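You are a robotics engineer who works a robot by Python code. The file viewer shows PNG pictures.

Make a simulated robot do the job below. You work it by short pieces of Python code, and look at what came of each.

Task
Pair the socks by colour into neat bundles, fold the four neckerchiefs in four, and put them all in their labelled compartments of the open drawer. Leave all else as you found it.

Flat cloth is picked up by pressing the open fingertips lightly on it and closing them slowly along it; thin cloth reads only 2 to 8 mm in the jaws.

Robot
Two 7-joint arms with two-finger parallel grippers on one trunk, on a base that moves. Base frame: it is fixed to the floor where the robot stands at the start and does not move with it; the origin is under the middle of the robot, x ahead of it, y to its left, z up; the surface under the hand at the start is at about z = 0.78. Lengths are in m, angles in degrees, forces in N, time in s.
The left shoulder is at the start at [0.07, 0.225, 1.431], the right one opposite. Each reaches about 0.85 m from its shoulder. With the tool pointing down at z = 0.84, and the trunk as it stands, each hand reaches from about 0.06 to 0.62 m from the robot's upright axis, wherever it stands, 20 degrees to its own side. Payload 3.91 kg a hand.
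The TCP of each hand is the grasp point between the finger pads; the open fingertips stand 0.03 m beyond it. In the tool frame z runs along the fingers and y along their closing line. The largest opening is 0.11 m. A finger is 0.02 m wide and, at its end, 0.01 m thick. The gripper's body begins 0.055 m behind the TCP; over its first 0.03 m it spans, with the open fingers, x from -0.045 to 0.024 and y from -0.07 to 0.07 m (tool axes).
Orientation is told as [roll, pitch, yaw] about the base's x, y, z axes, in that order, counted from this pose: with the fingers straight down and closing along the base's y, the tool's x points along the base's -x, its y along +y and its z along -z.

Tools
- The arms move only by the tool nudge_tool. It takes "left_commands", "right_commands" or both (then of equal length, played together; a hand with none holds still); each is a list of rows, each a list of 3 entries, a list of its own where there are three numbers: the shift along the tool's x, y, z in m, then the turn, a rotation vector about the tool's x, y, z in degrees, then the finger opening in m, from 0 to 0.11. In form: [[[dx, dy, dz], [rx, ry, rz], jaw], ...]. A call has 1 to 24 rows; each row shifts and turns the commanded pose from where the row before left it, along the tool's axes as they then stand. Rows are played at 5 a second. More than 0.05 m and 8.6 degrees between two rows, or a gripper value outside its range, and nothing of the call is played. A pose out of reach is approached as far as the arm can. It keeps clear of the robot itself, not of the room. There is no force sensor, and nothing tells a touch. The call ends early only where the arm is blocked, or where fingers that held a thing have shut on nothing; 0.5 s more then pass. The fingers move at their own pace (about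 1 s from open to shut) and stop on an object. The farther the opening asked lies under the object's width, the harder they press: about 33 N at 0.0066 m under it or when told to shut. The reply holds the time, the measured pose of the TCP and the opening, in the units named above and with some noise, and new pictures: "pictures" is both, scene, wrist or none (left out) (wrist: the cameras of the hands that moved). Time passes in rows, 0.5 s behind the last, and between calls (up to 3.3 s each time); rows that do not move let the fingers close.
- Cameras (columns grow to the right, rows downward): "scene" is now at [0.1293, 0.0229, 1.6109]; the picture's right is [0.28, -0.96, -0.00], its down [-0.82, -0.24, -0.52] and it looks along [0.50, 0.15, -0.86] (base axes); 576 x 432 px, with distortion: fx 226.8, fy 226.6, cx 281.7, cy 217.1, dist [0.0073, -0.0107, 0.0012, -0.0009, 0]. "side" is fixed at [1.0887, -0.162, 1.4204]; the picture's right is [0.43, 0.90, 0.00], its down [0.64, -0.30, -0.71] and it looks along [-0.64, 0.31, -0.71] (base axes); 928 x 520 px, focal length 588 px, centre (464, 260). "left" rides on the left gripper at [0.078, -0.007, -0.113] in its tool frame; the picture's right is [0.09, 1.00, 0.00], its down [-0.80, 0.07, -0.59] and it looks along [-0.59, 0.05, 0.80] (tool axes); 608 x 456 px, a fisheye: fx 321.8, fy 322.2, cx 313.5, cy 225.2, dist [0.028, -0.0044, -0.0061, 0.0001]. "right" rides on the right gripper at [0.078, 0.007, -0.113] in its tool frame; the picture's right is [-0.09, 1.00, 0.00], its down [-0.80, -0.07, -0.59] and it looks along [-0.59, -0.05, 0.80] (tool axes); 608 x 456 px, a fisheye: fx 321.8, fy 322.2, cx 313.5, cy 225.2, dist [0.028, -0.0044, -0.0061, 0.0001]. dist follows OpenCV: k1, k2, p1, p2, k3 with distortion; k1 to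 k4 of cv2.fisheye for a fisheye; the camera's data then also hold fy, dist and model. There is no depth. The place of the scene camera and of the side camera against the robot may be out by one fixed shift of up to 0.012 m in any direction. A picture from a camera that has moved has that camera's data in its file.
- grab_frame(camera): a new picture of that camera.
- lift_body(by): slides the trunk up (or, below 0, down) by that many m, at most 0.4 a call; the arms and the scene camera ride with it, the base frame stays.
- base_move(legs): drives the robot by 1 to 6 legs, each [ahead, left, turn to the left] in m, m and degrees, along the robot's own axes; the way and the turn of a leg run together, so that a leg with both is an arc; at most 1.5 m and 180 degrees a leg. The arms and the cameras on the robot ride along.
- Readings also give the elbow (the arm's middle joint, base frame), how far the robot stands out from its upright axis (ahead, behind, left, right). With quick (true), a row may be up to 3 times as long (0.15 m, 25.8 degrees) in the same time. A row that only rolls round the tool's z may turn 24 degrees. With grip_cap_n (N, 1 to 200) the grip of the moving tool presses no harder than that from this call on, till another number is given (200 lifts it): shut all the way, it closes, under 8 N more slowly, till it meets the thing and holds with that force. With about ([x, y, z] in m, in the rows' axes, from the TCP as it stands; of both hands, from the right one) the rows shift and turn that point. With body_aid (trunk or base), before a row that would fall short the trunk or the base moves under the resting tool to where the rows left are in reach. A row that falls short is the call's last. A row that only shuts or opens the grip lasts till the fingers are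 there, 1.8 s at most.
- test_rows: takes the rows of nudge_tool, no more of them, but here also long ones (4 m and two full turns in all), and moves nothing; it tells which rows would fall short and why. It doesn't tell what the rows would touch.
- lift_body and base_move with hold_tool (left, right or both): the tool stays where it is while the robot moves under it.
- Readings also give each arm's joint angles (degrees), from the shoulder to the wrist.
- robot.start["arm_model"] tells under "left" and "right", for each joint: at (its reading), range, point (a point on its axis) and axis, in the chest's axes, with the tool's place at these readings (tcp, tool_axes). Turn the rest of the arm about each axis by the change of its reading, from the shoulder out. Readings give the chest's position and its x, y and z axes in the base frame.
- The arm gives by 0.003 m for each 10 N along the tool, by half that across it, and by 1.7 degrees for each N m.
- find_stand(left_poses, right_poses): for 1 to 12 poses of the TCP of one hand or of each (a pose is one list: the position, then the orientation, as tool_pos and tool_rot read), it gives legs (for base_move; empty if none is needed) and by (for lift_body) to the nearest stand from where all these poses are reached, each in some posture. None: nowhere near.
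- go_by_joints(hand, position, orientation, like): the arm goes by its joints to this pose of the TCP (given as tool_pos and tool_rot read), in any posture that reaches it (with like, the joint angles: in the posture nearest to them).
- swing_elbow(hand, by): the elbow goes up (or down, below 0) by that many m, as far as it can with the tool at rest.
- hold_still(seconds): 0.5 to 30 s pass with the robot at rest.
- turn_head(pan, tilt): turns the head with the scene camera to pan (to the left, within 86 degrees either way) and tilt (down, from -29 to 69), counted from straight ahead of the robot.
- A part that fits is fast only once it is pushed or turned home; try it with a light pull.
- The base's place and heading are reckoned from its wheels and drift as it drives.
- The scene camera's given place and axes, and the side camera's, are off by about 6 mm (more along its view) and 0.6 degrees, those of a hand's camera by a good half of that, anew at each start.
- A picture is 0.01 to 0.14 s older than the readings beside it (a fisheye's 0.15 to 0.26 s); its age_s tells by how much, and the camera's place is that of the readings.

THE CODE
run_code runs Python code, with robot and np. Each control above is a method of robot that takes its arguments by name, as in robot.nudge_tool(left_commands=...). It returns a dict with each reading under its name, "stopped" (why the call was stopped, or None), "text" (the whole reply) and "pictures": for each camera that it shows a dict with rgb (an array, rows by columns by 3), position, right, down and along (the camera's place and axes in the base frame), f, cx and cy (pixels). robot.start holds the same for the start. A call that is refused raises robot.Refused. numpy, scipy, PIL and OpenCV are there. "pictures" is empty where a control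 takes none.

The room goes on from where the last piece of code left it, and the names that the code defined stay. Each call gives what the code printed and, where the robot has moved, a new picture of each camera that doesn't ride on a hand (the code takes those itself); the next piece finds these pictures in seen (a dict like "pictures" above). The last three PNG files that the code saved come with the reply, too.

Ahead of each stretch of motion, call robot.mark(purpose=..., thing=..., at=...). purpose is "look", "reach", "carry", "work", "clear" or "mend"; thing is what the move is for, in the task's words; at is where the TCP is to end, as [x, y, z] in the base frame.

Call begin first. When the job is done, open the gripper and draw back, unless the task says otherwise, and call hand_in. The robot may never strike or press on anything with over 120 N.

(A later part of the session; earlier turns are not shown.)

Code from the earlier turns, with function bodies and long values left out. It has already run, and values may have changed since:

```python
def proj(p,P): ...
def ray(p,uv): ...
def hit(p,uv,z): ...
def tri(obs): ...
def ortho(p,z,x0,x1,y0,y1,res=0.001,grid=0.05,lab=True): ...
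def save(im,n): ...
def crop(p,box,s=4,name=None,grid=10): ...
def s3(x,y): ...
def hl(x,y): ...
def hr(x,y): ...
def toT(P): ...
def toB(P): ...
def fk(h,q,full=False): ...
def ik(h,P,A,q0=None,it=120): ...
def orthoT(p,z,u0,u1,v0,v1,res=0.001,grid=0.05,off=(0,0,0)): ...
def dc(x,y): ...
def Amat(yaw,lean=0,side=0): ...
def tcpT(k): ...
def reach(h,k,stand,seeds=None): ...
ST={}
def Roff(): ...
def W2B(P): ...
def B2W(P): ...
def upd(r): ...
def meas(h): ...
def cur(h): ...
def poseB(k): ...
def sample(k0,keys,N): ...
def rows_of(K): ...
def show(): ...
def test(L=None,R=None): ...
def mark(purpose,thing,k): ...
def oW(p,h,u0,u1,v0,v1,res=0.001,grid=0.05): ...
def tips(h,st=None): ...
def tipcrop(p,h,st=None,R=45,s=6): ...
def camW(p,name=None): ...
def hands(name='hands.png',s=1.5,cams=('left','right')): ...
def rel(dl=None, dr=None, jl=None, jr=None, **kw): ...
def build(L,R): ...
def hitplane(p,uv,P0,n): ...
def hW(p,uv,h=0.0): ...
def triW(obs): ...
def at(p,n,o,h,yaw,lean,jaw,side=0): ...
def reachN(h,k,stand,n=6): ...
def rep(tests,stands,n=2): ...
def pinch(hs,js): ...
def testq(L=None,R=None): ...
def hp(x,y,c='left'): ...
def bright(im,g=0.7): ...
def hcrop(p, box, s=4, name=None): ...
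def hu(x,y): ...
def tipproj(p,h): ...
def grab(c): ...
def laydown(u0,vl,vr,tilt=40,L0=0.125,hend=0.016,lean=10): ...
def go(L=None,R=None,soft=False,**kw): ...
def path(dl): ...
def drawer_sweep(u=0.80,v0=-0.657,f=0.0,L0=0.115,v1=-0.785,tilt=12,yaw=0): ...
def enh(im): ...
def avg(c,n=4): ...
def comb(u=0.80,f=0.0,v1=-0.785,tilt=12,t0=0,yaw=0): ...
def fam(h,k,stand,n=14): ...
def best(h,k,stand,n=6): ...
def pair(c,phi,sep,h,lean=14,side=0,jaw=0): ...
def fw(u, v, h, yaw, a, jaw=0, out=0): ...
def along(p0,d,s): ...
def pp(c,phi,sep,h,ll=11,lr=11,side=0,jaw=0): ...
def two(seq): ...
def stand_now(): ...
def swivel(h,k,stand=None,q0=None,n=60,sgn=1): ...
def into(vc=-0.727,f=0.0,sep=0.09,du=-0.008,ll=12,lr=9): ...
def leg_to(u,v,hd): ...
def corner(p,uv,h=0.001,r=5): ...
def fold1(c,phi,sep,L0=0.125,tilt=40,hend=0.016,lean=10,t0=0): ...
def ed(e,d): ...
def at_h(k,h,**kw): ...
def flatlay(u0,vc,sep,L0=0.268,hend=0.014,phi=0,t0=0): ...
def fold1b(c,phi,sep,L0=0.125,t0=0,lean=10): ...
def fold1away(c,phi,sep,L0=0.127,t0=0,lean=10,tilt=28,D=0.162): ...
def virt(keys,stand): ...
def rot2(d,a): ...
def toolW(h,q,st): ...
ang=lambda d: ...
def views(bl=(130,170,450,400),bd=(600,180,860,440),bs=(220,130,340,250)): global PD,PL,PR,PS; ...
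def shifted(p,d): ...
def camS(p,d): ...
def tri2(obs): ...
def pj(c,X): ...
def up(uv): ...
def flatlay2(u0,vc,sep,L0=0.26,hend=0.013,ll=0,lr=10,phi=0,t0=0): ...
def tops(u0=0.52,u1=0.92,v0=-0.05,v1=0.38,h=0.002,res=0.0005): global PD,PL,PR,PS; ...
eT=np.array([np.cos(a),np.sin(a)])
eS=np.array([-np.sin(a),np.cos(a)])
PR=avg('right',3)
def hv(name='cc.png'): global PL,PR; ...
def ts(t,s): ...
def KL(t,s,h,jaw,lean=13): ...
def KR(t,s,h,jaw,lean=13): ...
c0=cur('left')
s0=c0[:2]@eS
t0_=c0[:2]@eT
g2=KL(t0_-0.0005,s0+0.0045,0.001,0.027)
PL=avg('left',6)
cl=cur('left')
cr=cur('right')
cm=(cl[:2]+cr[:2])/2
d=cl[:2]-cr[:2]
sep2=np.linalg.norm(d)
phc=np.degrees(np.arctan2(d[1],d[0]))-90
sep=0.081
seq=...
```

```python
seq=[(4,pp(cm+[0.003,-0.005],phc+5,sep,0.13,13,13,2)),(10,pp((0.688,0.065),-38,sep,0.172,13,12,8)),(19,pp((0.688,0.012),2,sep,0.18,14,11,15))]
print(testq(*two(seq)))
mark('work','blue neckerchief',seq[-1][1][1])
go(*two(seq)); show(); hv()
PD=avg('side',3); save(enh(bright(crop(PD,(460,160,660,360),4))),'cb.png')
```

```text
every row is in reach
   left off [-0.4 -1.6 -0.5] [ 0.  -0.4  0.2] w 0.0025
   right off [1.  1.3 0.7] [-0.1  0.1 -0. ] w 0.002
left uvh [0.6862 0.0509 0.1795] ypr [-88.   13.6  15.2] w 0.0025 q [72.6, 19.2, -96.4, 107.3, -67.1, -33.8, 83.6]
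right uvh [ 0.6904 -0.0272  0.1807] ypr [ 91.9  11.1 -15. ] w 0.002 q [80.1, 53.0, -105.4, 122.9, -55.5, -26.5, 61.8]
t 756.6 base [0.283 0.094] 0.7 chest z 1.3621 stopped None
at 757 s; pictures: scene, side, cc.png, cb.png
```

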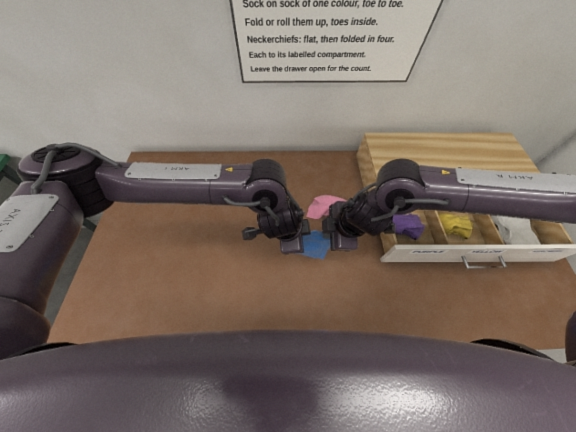

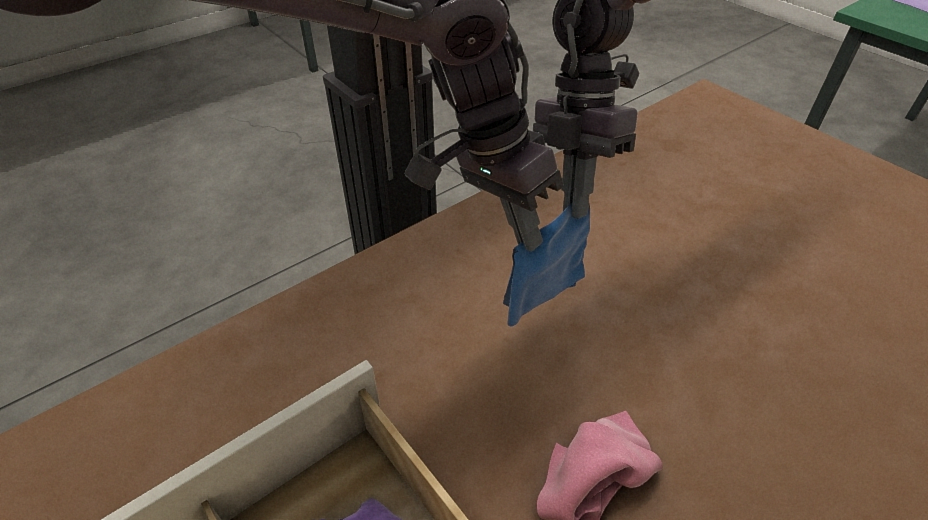

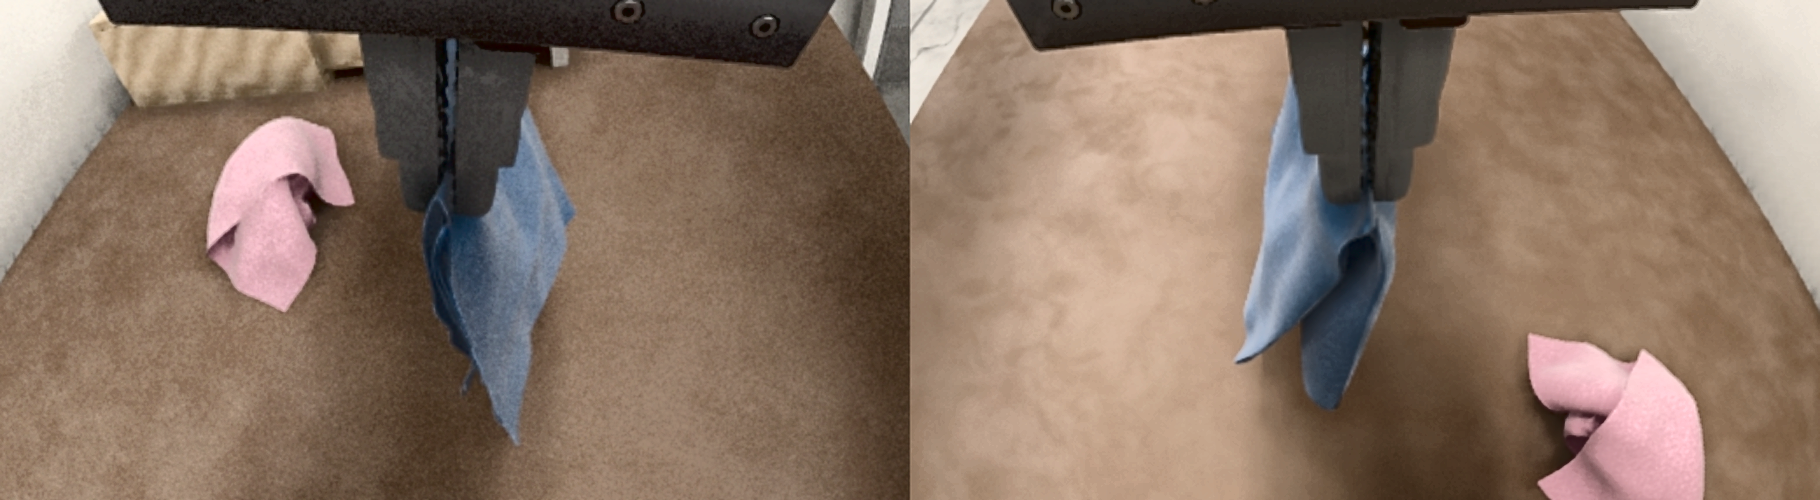

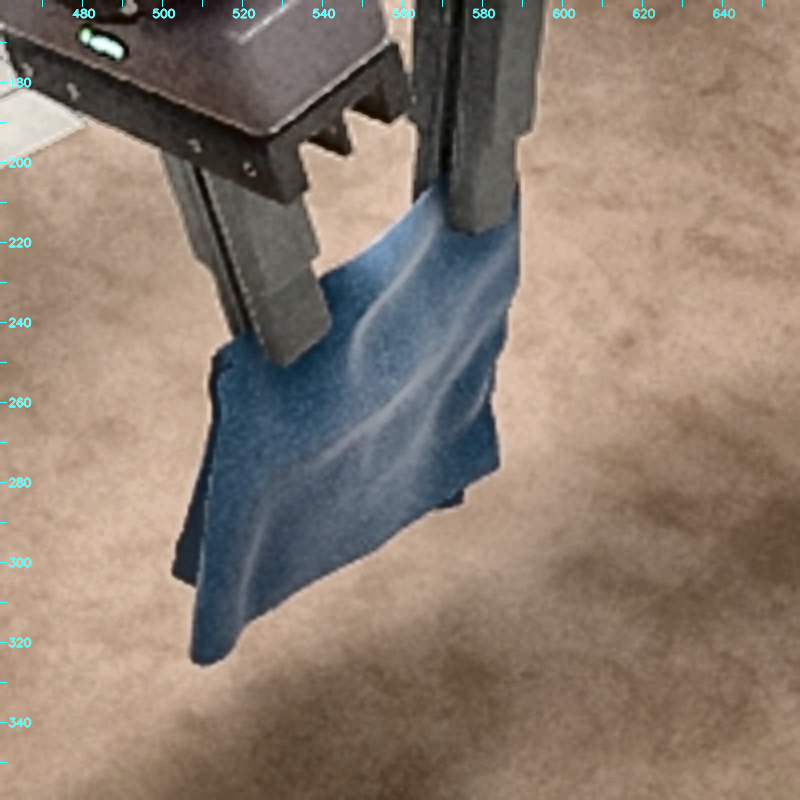

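```python
print(ST['stands out'])
u0,v0,h0,_=stand_now()
l1=rot2((0.195-u0,-0.15),h0); l2=rot2((0.0,-0.574-(v0-0.15)),h0)
dh=-8-h0; a=np.radians(h0+dh/2); l3=rot2((0.275-0.195,-0.006),h0+dh/2)
legs=[[round(float(l1[0]),4),round(float(l1[1]),4),0],[round(float(l2[0]),4),round(float(l2[1]),4),0],[round(float(l3[0]),4),round(float(l3[1]),4),round(float(dh),2)]]
print(legs)
mark('carry','blue neckerchief',pp((0.82,-0.728),0,sep,0.07)[1])
r=upd(robot.base_move(legs=legs)); print(r['stopped']); show()
hv()
PS=avg('scene',4)
A=oW(PL,0.128,0.56,0.96,-0.92,-0.52,res=0.0005,grid=0.02); B=oW(PR,0.128,0.56,0.96,-0.92,-0.52,res=0.0005,grid=0.02)
save(bright(A),'ca.png'); save(bright(B),'cb.png')
```

```text
[0.44, 0.26, 0.36, 0.52]
[[-0.0899, -0.1489, 0], [-0.0063, -0.5175, 0], [0.0802, -0.0009, -8.7]]
None
left uvh [ 0.6691 -0.6891  0.1799] ypr [-96.8  13.9  15.1] w 0.0025 q [72.5, 19.5, -96.3, 107.7, -66.7, -33.8, 83.4]
right uvh [ 0.6613 -0.7669  0.1801] ypr [ 83.5  11.  -15. ] w 0.002 q [80.1, 53.0, -105.5, 123.0, -55.5, -26.5, 61.3]
t 763.0 base [ 0.278 -0.585] -8.2 chest z 1.3621 stopped None
at 764 s; pictures: scene, side, cc.png, ca.png, cb.png
```

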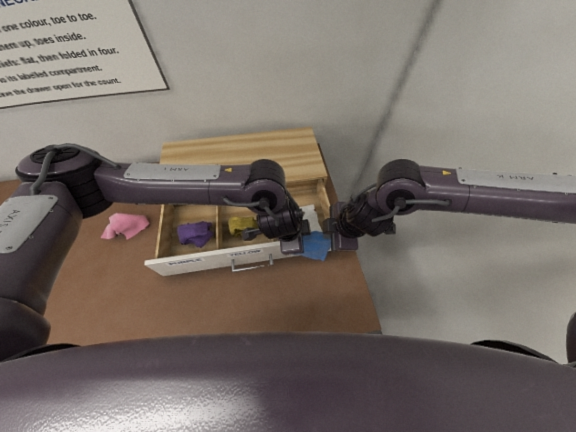

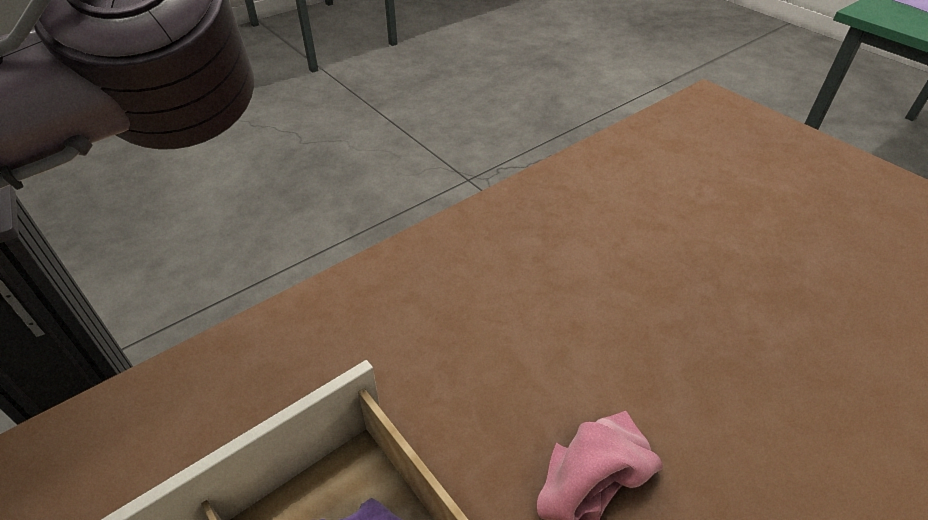

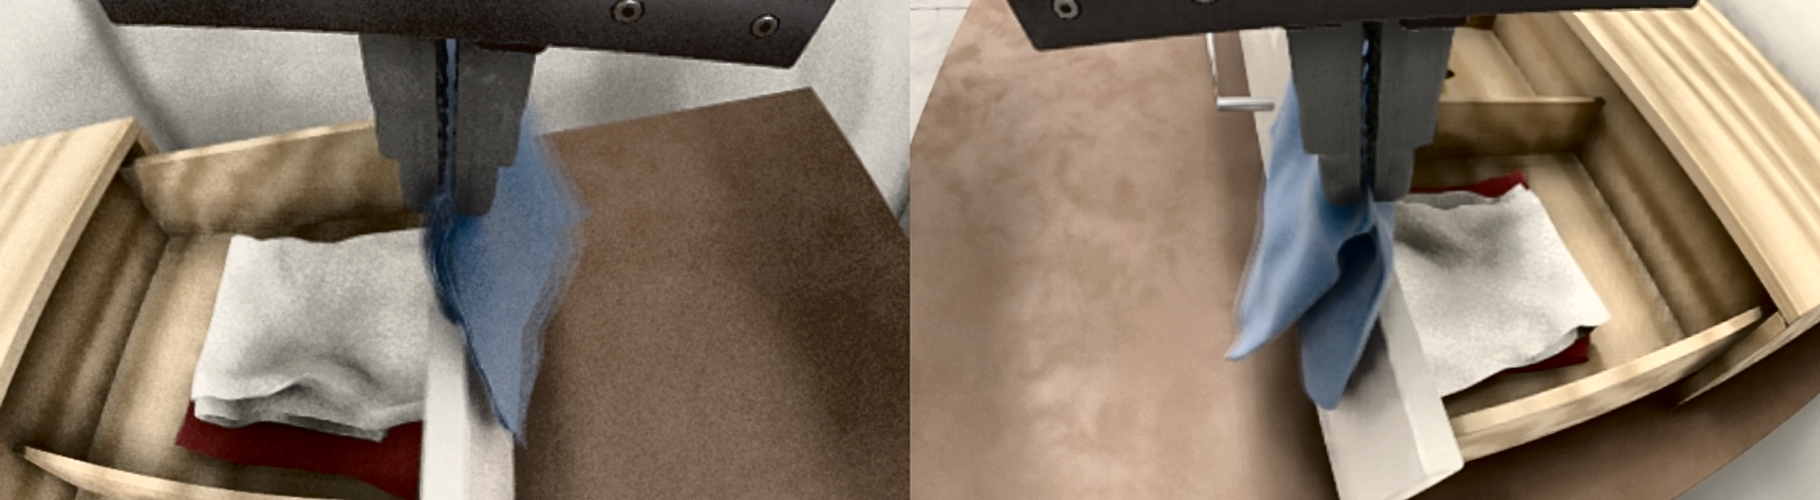

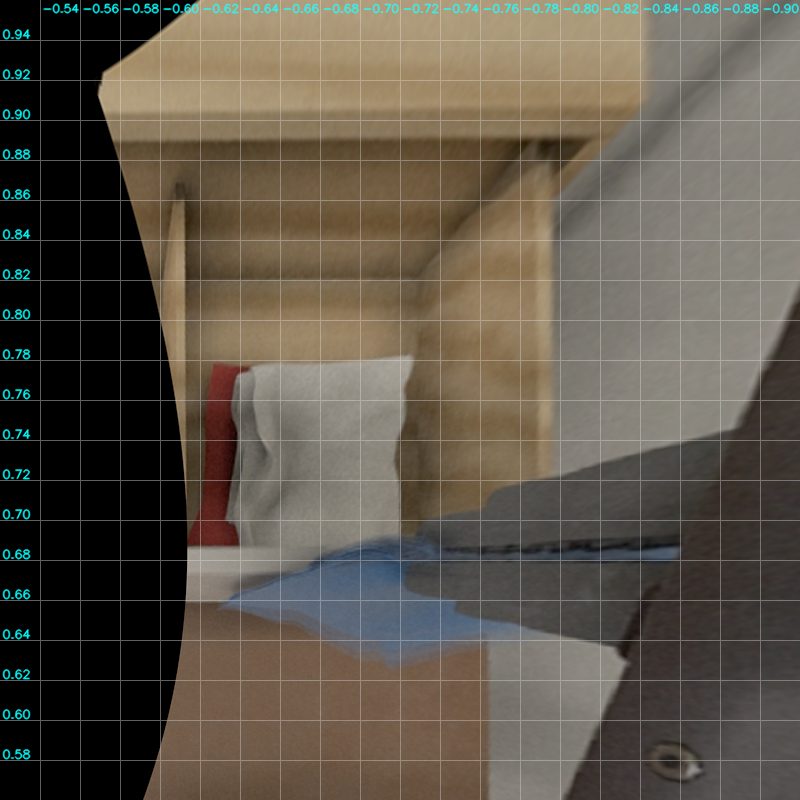

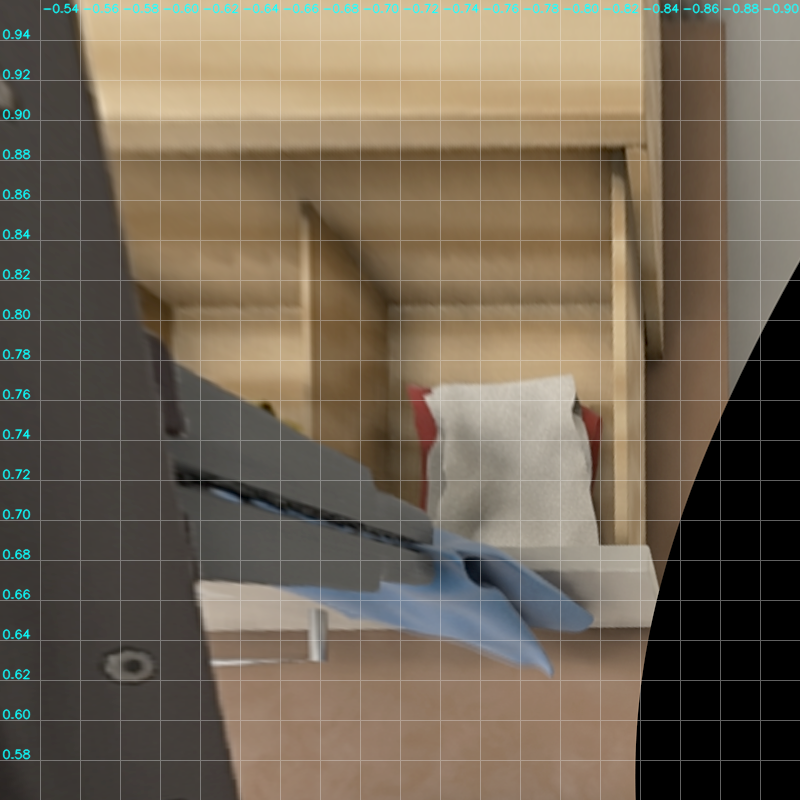

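```python
L,R=into(-0.729,0.018,sep,-0.004,14,10)
print(testq(L,R))
mark('carry','blue neckerchief',R[-1][1])
go(L,R); show(); hv()
A=oW(PL,0.045,0.66,0.92,-0.87,-0.59,res=0.0004,grid=0.02); B=oW(PR,0.045,0.66,0.92,-0.87,-0.59,res=0.0004,grid=0.02)
save(bright(np.hstack([A,B])),'ca.png')
```

```text
every row is in reach
   left off [0.4 1.  0.8] [ 0.  -0.1  0.1] w 0.0025
   right off [0.6 0.9 0.1] [ 0.1 -0.1 -0.1] w 0.002
left uvh [ 0.8254 -0.6875  0.0688] ypr [-90.   13.9   0.1] w 0.0025 q [67.6, 3.4, -97.3, 46.1, -57.3, -1.4, 49.1]
right uvh [ 0.8256 -0.7686  0.0681] ypr [90.1  9.9 -0.1] w 0.002 q [73.9, 15.2, -108.9, 51.0, -56.9, 10.0, 31.2]
t 770.0 base [ 0.278 -0.585] -8.2 chest z 1.3622 stopped None
at 770 s; pictures: scene, side, cc.png, ca.png
```

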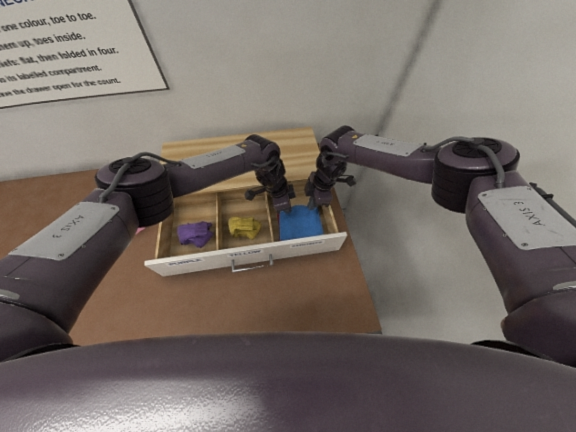

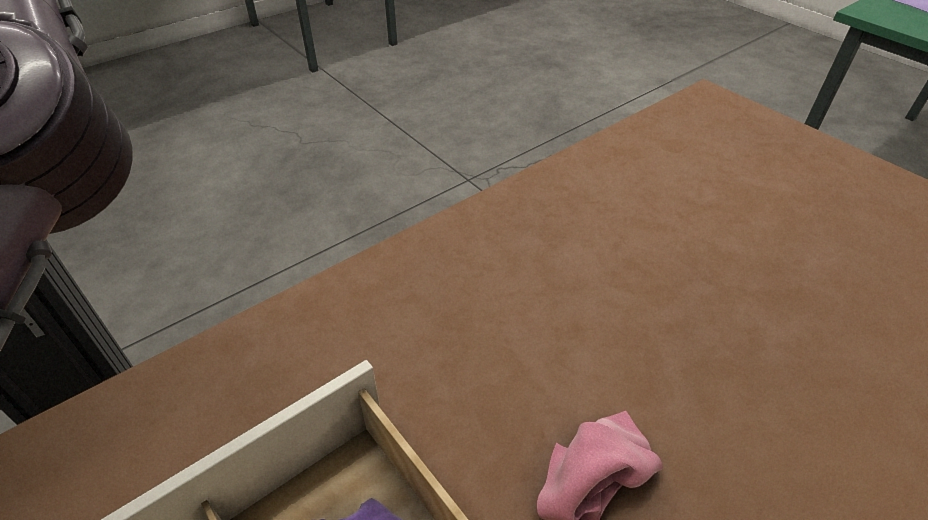

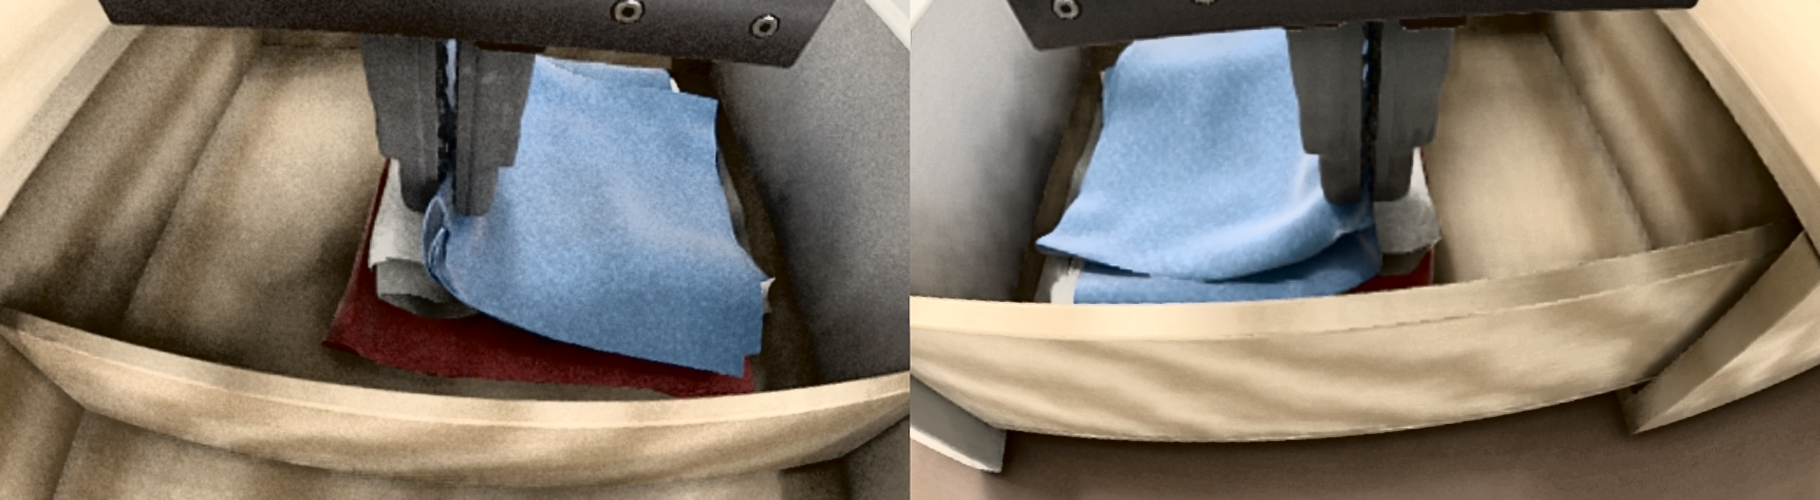

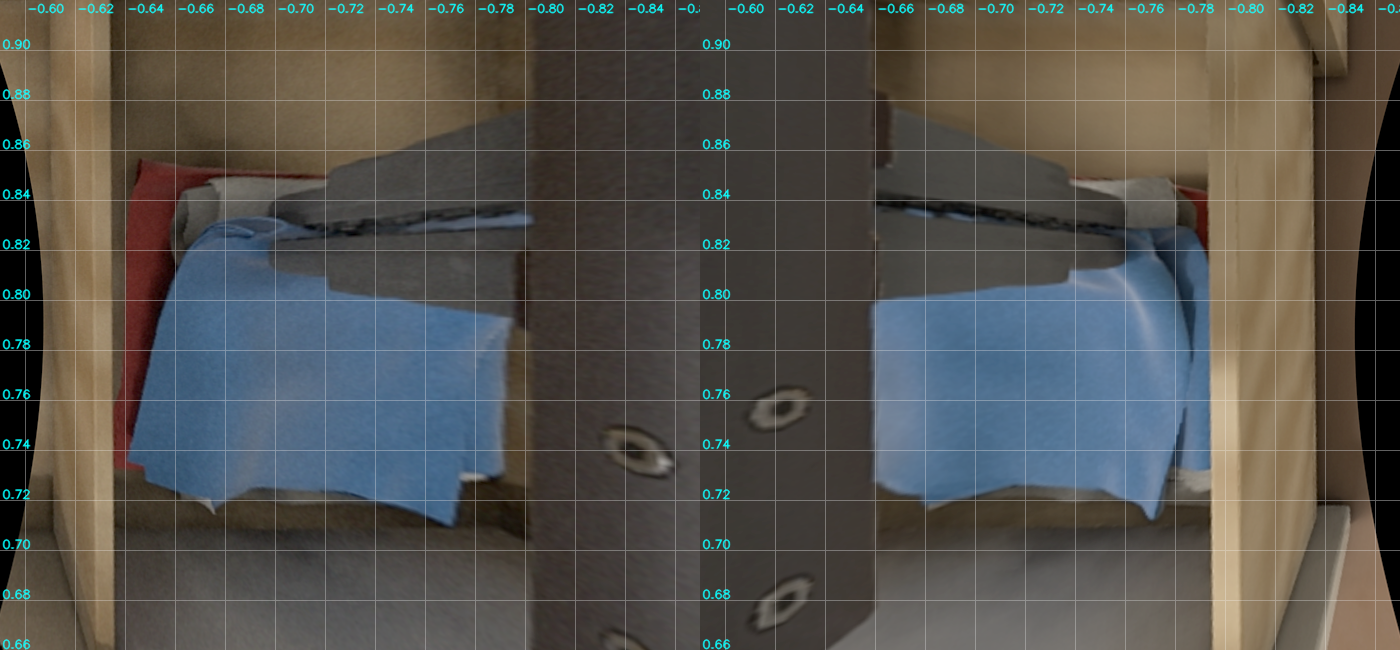

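```python
vc=-0.729
seq=[(2,pp((0.829,vc),0,sep,0.063,14,10,0,0)),(4,pp((0.829,vc),0,sep,0.062,14,10,0,0.036)),(6,pp((0.829,vc),0,sep,0.064,14,10,0,0.036)),(10,pp((0.829,vc),0,sep+0.006,0.11,14,10,2,0.036)),(16,pp((0.79,vc+0.01),0,0.12,0.175,14,10,8,0.036))]
print(testq(*two(seq)))
mark('clear','blue neckerchief',seq[-1][1][1])
go(*two(seq)); show(); hv()
A=oW(PL,0.048,0.66,0.92,-0.87,-0.59,res=0.0004,grid=0.02); B=oW(PR,0.048,0.66,0.92,-0.87,-0.59,res=0.0004,grid=0.02)
save(bright(np.hstack([A,B])),'ca.png')
PS=avg('scene',8); save(bright(crop(PS,(260,180,350,260),10)),'cb.png')
```

```text
every row is in reach
   left off [-0.3  0.6  0.5] [-0.1  0.3  0.1] w 0.0356
   right off [-0.6 -0.7  0.5] [-0.1 -0.2  0. ] w 0.036
left uvh [ 0.7897 -0.6584  0.1755] ypr [-90.1  14.3   8.1] w 0.0356 q [74.7, 22.5, -91.8, 86.4, -64.4, -16.4, 67.7]
right uvh [ 0.7894 -0.7797  0.1755] ypr [89.9  9.8 -8. ] w 0.036 q [84.0, 36.3, -103.1, 88.6, -60.4, -3.2, 44.0]
t 774.3 base [ 0.278 -0.585] -8.2 chest z 1.3607 stopped None
at 774 s; pictures: scene, side, cc.png, ca.png, cb.png
```

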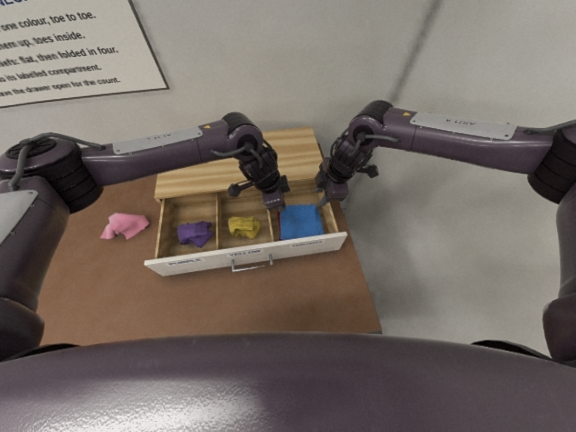

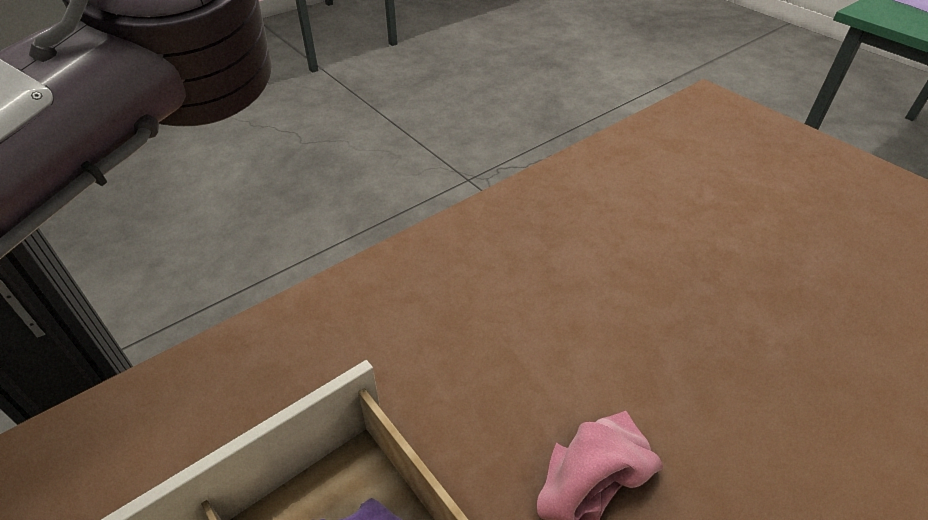

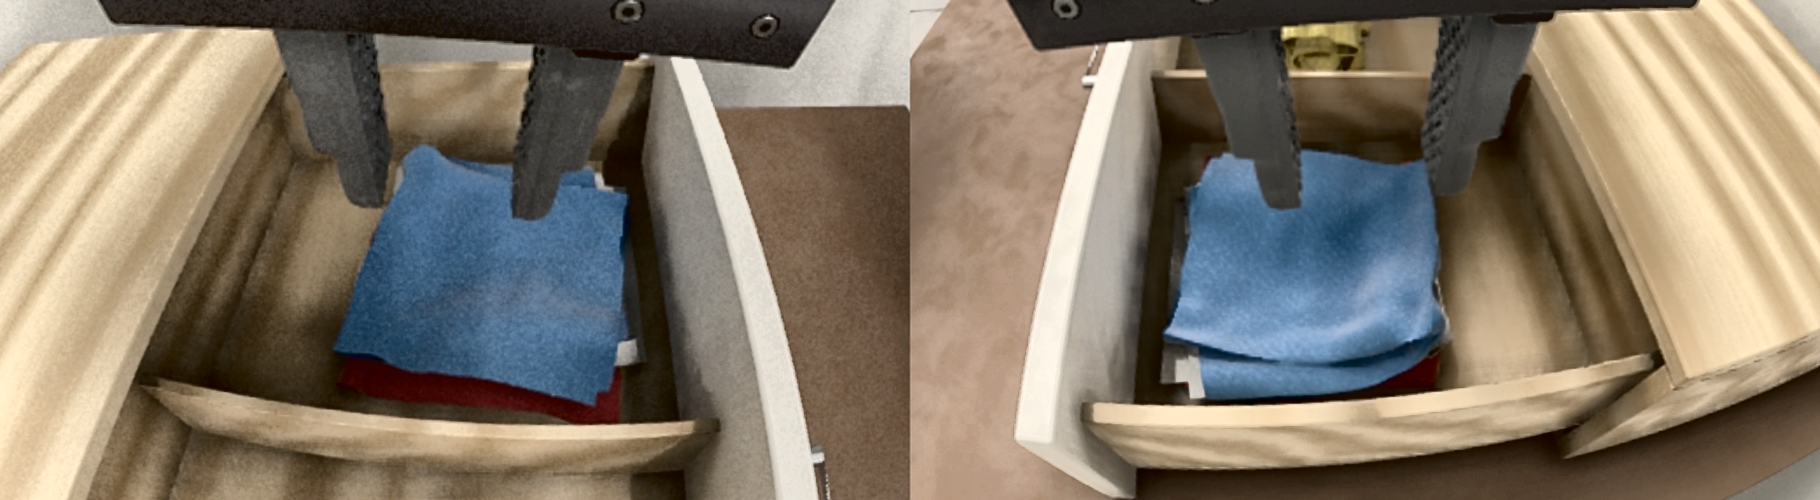

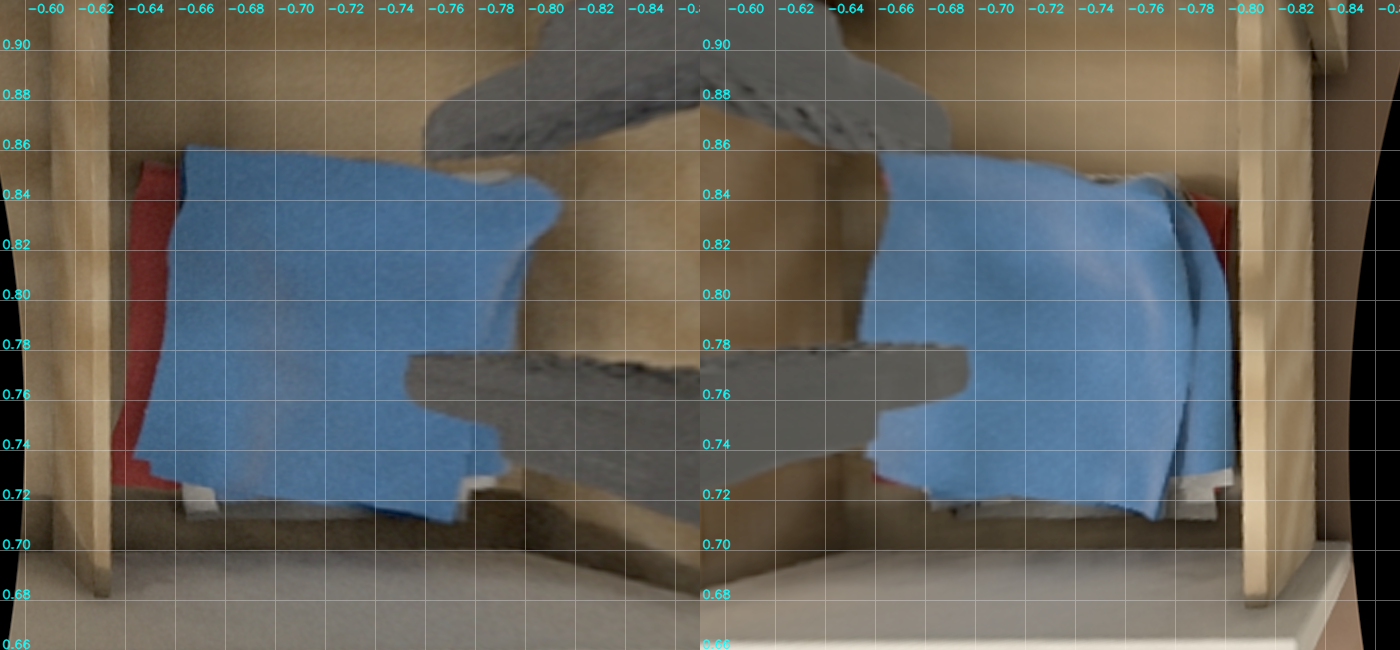

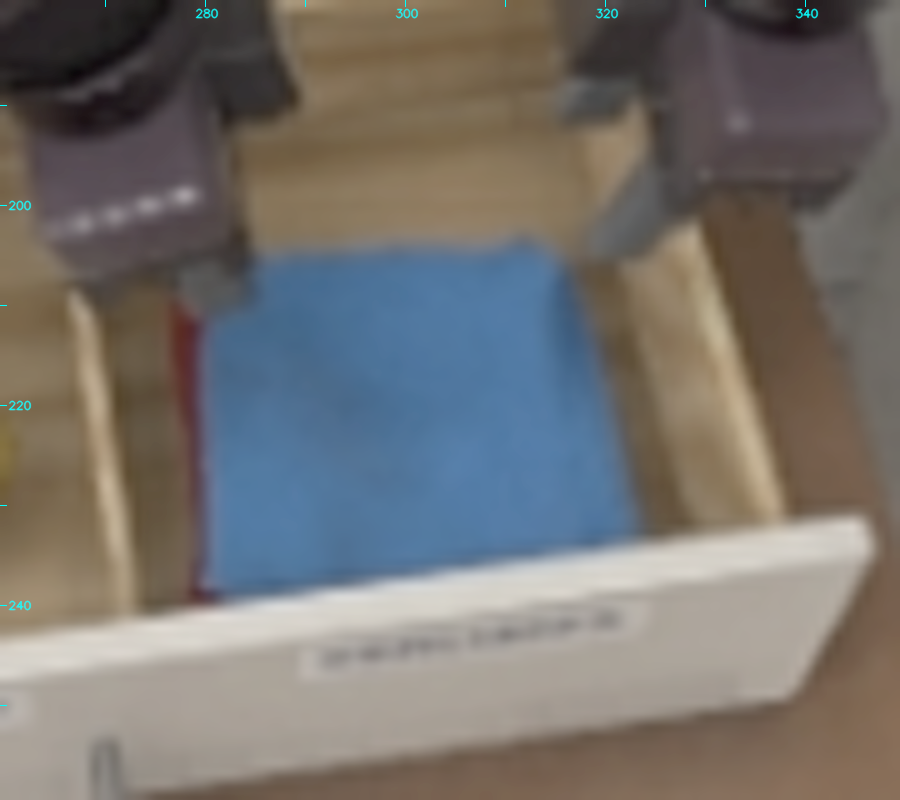

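```python
PL=avg('left',10); PR=avg('right',10)
save(enh(hcrop(PL,(220,240,420,420),6)),'ca.png')
save(enh(hcrop(PR,(170,245,370,415),6)),'cb.png')
```

```text
at 774 s; pictures: ca.png, cb.png
```

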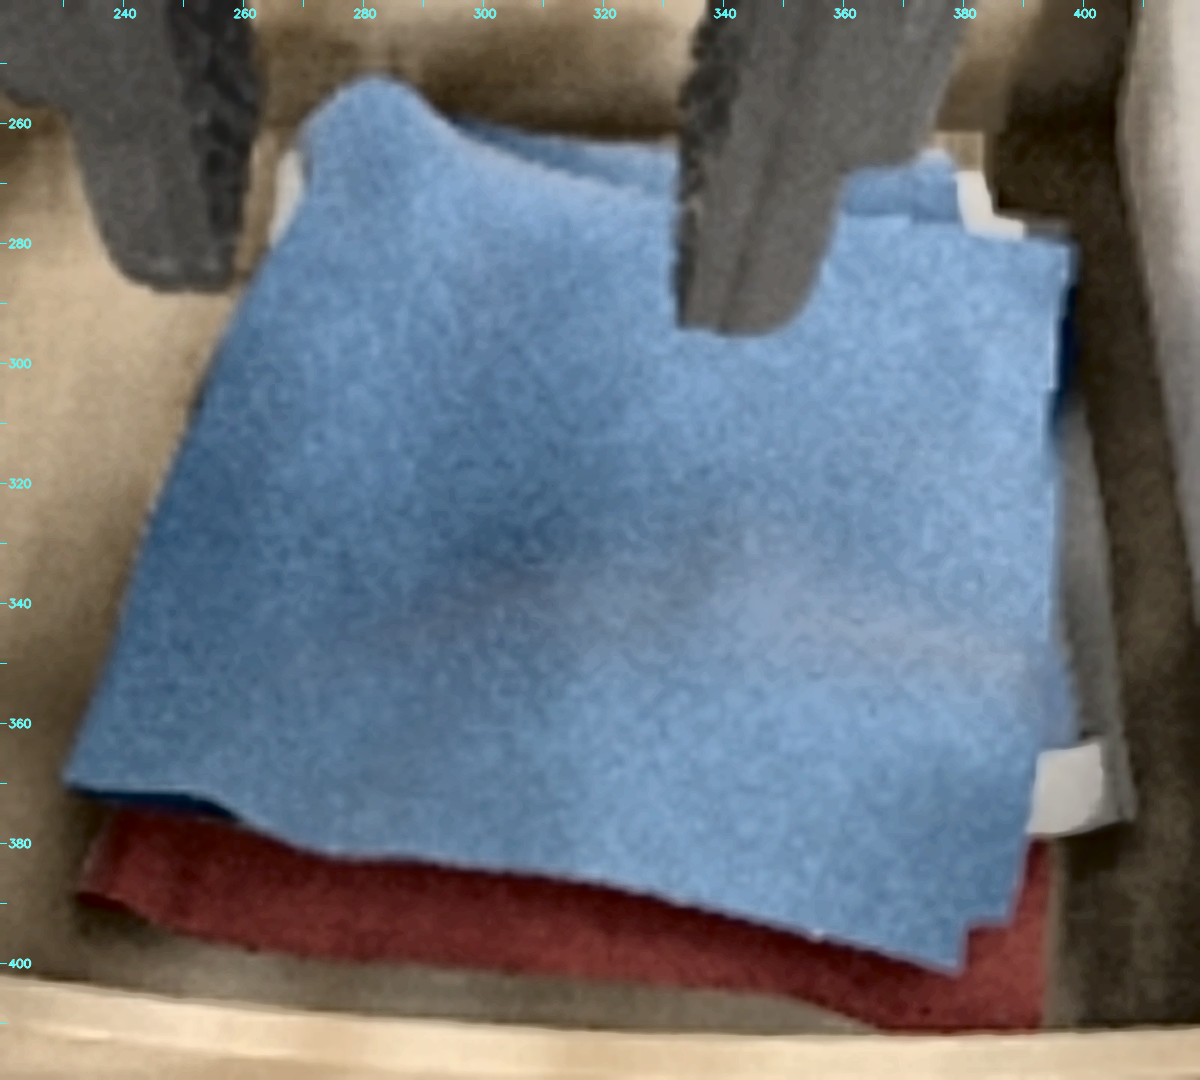

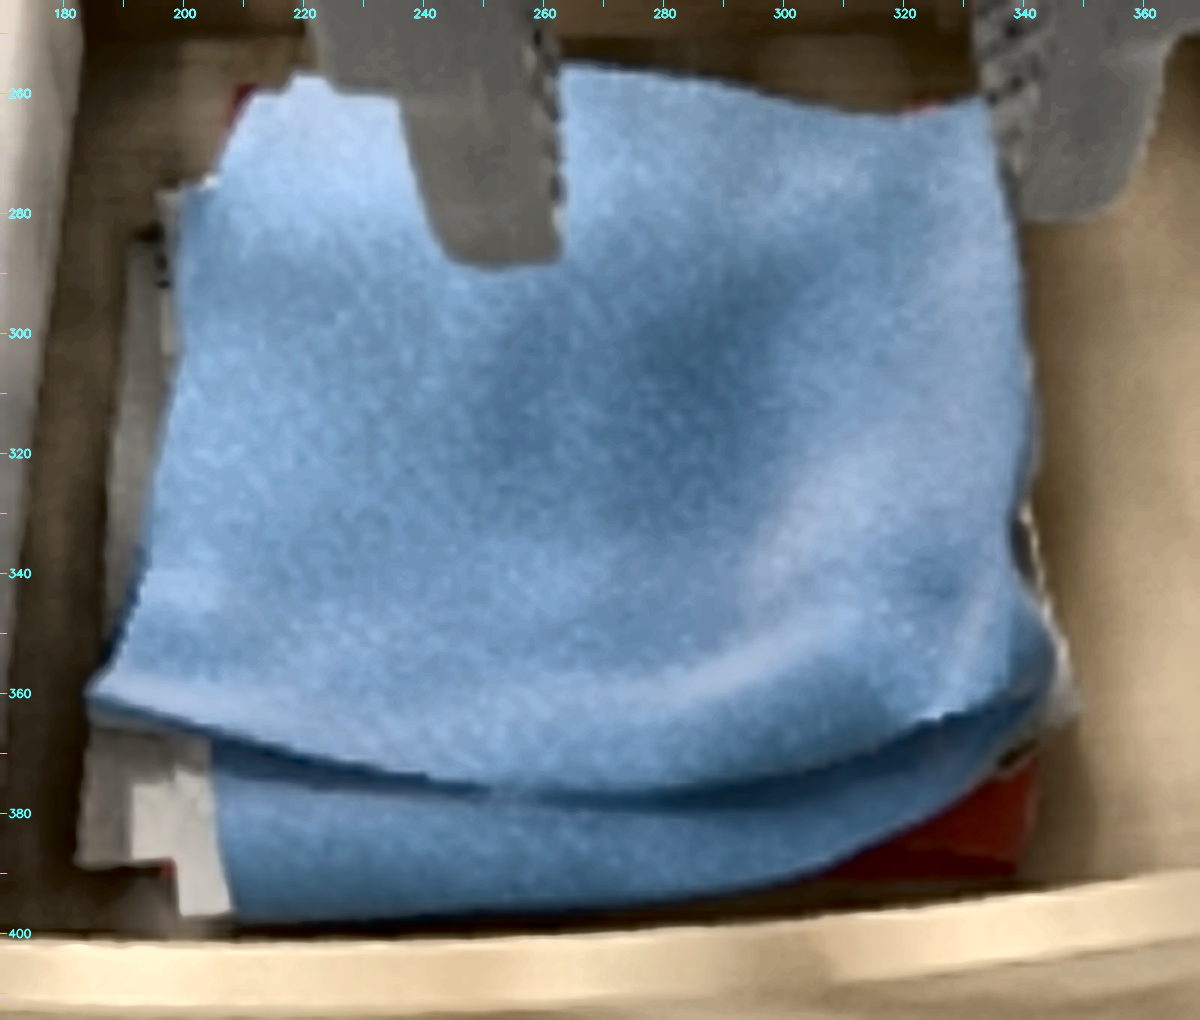

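```python
pts={'TL1':((379,401.5),(218,257)),'TL2':((387.5,392.5),(211,260)),'BL':((398,363),(199.5,276.5)),'TR':((399,280),(184,359.5)),'BR':((378,267),(207.5,397)),'FL':((230,369),(333,260.5)),'FRpeak':((282,252),(333,358)),'white corner':((402.5,375),(196,276)),'white R':((383,268),(199,397))}
X={}
for n,(a_,b_) in pts.items():
    X[n],er=triW([(PL,hu(*a_)),(PR,hu(*b_))]); print(n,X[n],er)
print('TL1-BL',np.linalg.norm((X['TL1']-X['BL'])[:2]),'TR-BR',np.linalg.norm((X['TR']-X['BR'])[:2]))
```

```text
TL1 [ 0.736  -0.6471  0.0375] [0.0001, 0.0001]
TL2 [ 0.729  -0.6539  0.0402] [0.0002, 0.0002]
BL [ 0.7193 -0.6793  0.044 ] [0.0003, 0.0003]
TR [ 0.7114 -0.7707  0.0483] [0.0008, 0.0008]
BR [ 0.7305 -0.7998  0.0381] [0.0009, 0.0009]
FL [ 0.8592 -0.6636  0.0511] [0.0015, 0.0015]
FRpeak [ 0.8292 -0.7848  0.0756] [0.0004, 0.0004]
white corner [ 0.7144 -0.672   0.0353] [0.0005, 0.0005]
white R [ 0.7241 -0.7995  0.0368] [0.0002, 0.0002]
TL1-BL 0.03627299270807412 TR-BR 0.03480833233580711
at 774 s; pictures: none, as the robot has not moved
```

```python
ims=[]
for h in(0.095,0.11):
    ims.append(np.hstack([oW(PL,h,0.66,0.80,-0.88,-0.74,res=0.0003,grid=0.02),oW(PR,h,0.66,0.80,-0.88,-0.74,res=0.0003,grid=0.02)]))
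save(bright(np.vstack(ims)),'ca.png')
for sd in(8,-8):
    P_,A_=poseB((0.72,-0.77,0.04,0,-4,sd,0.024))[:2]; print(sd,'finger dir (table)',(Roff().T@A_)[:,2].round(3))
```

```text
8 finger dir (table) [-0.069  0.139 -0.988]
-8 finger dir (table) [-0.069 -0.139 -0.988]
at 774 s; pictures: ca.png
```

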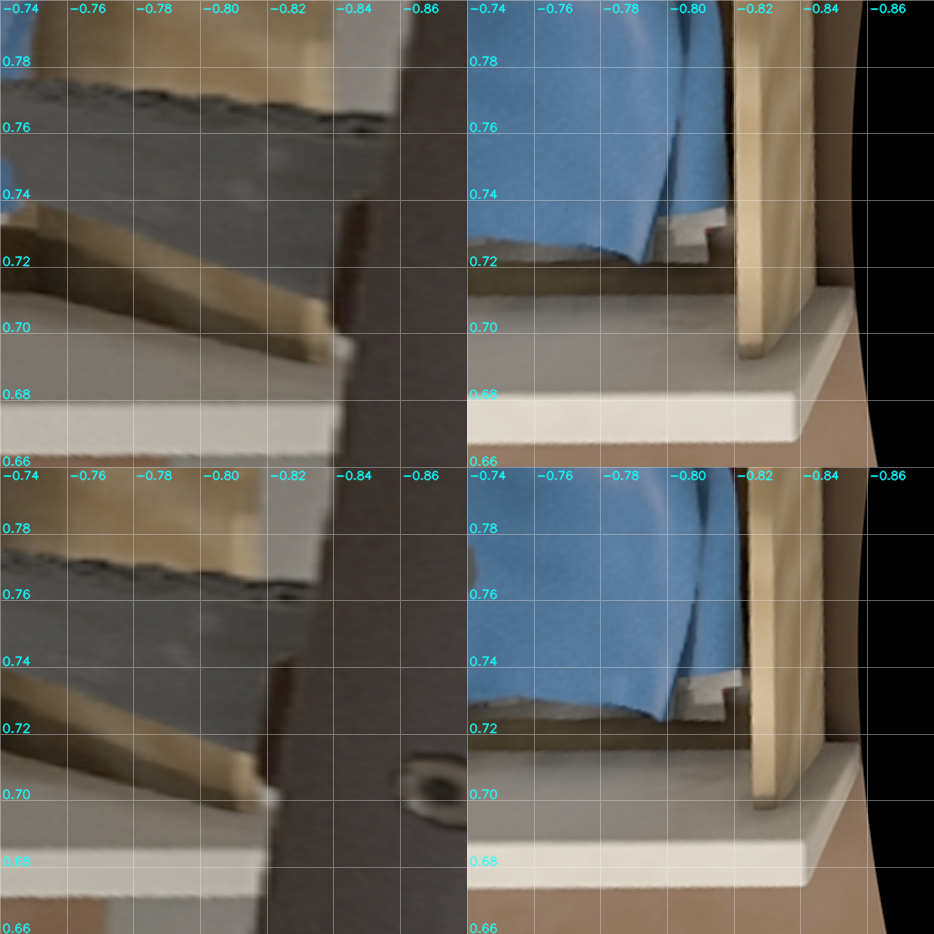

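```python
kF=(0.721,-0.769,0.0405,0,-6,-8,0.024)
R=[(6,(0.765,-0.778,0.168,48,3,-8,0.03)),(13,(0.732,-0.771,0.125,2,-6,-8,0.024)),(18,at_h(kF,0.062))]
L=[(9,(0.775,-0.60,0.18,-90,20,8,0.036)),(18,(0.775,-0.60,0.18,-90,20,8,0.036))]
print(testq(L+[(24,L[-1][1])],R+[(21,kF),(24,(0.733,-0.797,0.046,0,-6,-8,0))]))
```

```text
!! right step 0.015 8.6
every row is in reach
at 774 s; pictures: scene, side
```

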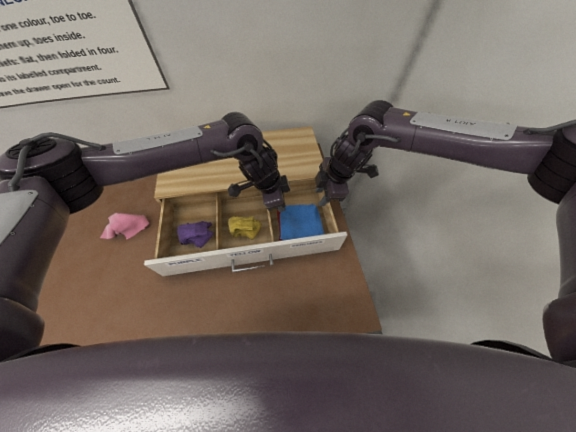

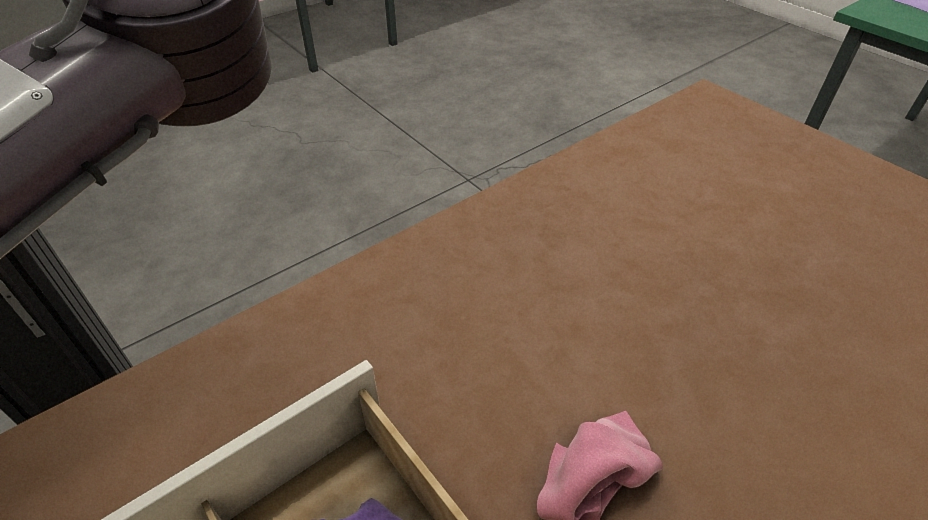

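```python
R=[(7,(0.765,-0.778,0.168,48,3,-8,0.03)),(14,(0.732,-0.771,0.125,2,-6,-8,0.024)),(19,at_h(kF,0.062))]
L=[(9,(0.775,-0.60,0.18,-90,20,8,0.036)),(19,(0.775,-0.60,0.18,-90,20,8,0.036))]
mark('mend','blue neckerchief',kF)
go(L,R); show()
PL=avg('left',5); PR=avg('right',3); PS=avg('scene',6)
save(enh(hcrop(PL,(230,190,450,400),5)),'ca.png'); save(enh(hcrop(PR,(170,170,430,380),4)),'cb.png'); save(bright(crop(PS,(260,170,370,280),8)),'cc.png')
```

```text
!! right step 0.017 8.7
Traceback (most recent call last):
  File "code224", line 4, in <module>
    go(L,R); show()
    ~~^^^^^
  File "code74", line 4, in go
    r=_go2(L,R,**kw)
  File "code13", line 14, in go
    r=upd(robot.nudge_tool(**args,pictures=pics,**kw))
          ~~~~~~~~~~~~~~~~^^^^^^^^^^^^^^^^^^^^^^^^^^^
Refused: row 10 steps farther than a row can; nothing moved
at 774 s; pictures: scene, side
```

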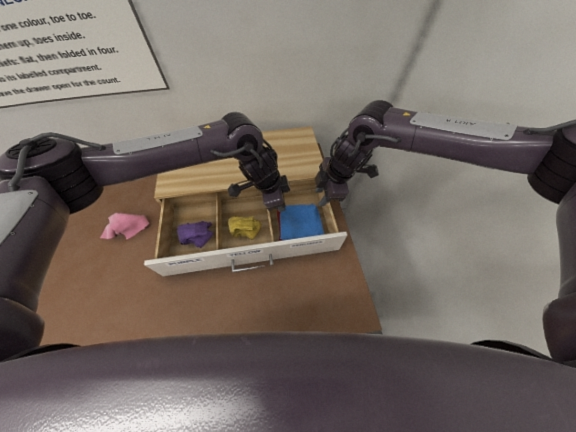

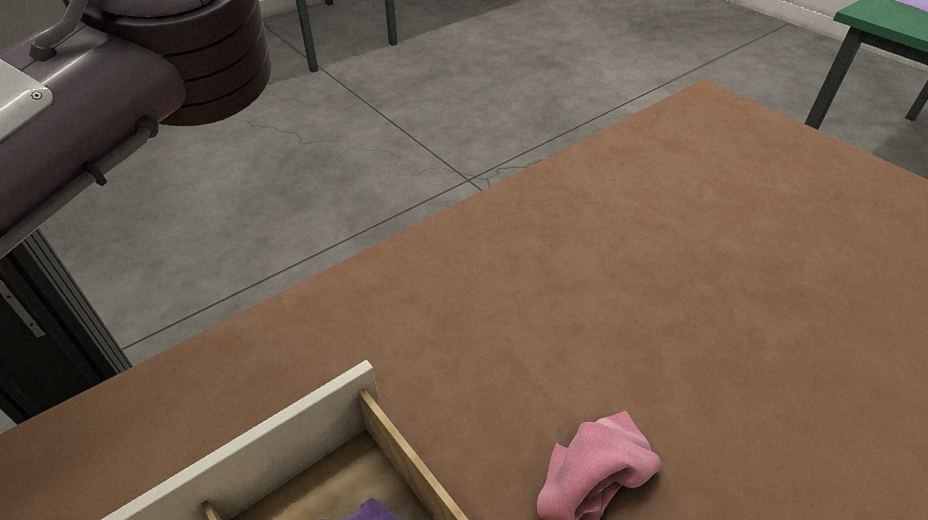

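```python
R=[(7,(0.765,-0.778,0.168,48,3,-8,0.03)),(15,(0.732,-0.771,0.125,4,-6,-8,0.024)),(20,at_h(kF,0.062))]
L=[(9,(0.775,-0.60,0.18,-90,20,8,0.036)),(20,(0.775,-0.60,0.18,-90,20,8,0.036))]
mark('mend','blue neckerchief',kF)
go(L,R); show()
PL=avg('left',5); PR=avg('right',3); PS=avg('scene',6)
save(enh(hcrop(PL,(230,190,450,400),5)),'ca.png'); save(enh(hcrop(PR,(170,170,430,380),4)),'cb.png'); save(bright(crop(PS,(260,170,370,280),8)),'cc.png')
```

```text
left off [-0.6 -1.  -0.7] [ 0.  -0.1 -0.2] w 0.0356
   right off [ 0.2  0.7 -0.2] [0.1 0.  0.1] w 0.023
left uvh [ 0.7744 -0.601   0.1793] ypr [-90.   19.9   7.8] w 0.0356 q [72.3, 38.2, -90.8, 99.3, -58.2, -14.7, 63.4]
right uvh [ 0.7212 -0.7683  0.0618] ypr [ 0.1 -6.  -7.9] w 0.023 q [75.7, 14.7, -113.9, 70.8, -69.4, -5.2, 140.1]
t 779.4 base [ 0.278 -0.585] -8.2 chest z 1.3604 stopped None
at 779 s; pictures: scene, side, ca.png, cb.png, cc.png
```

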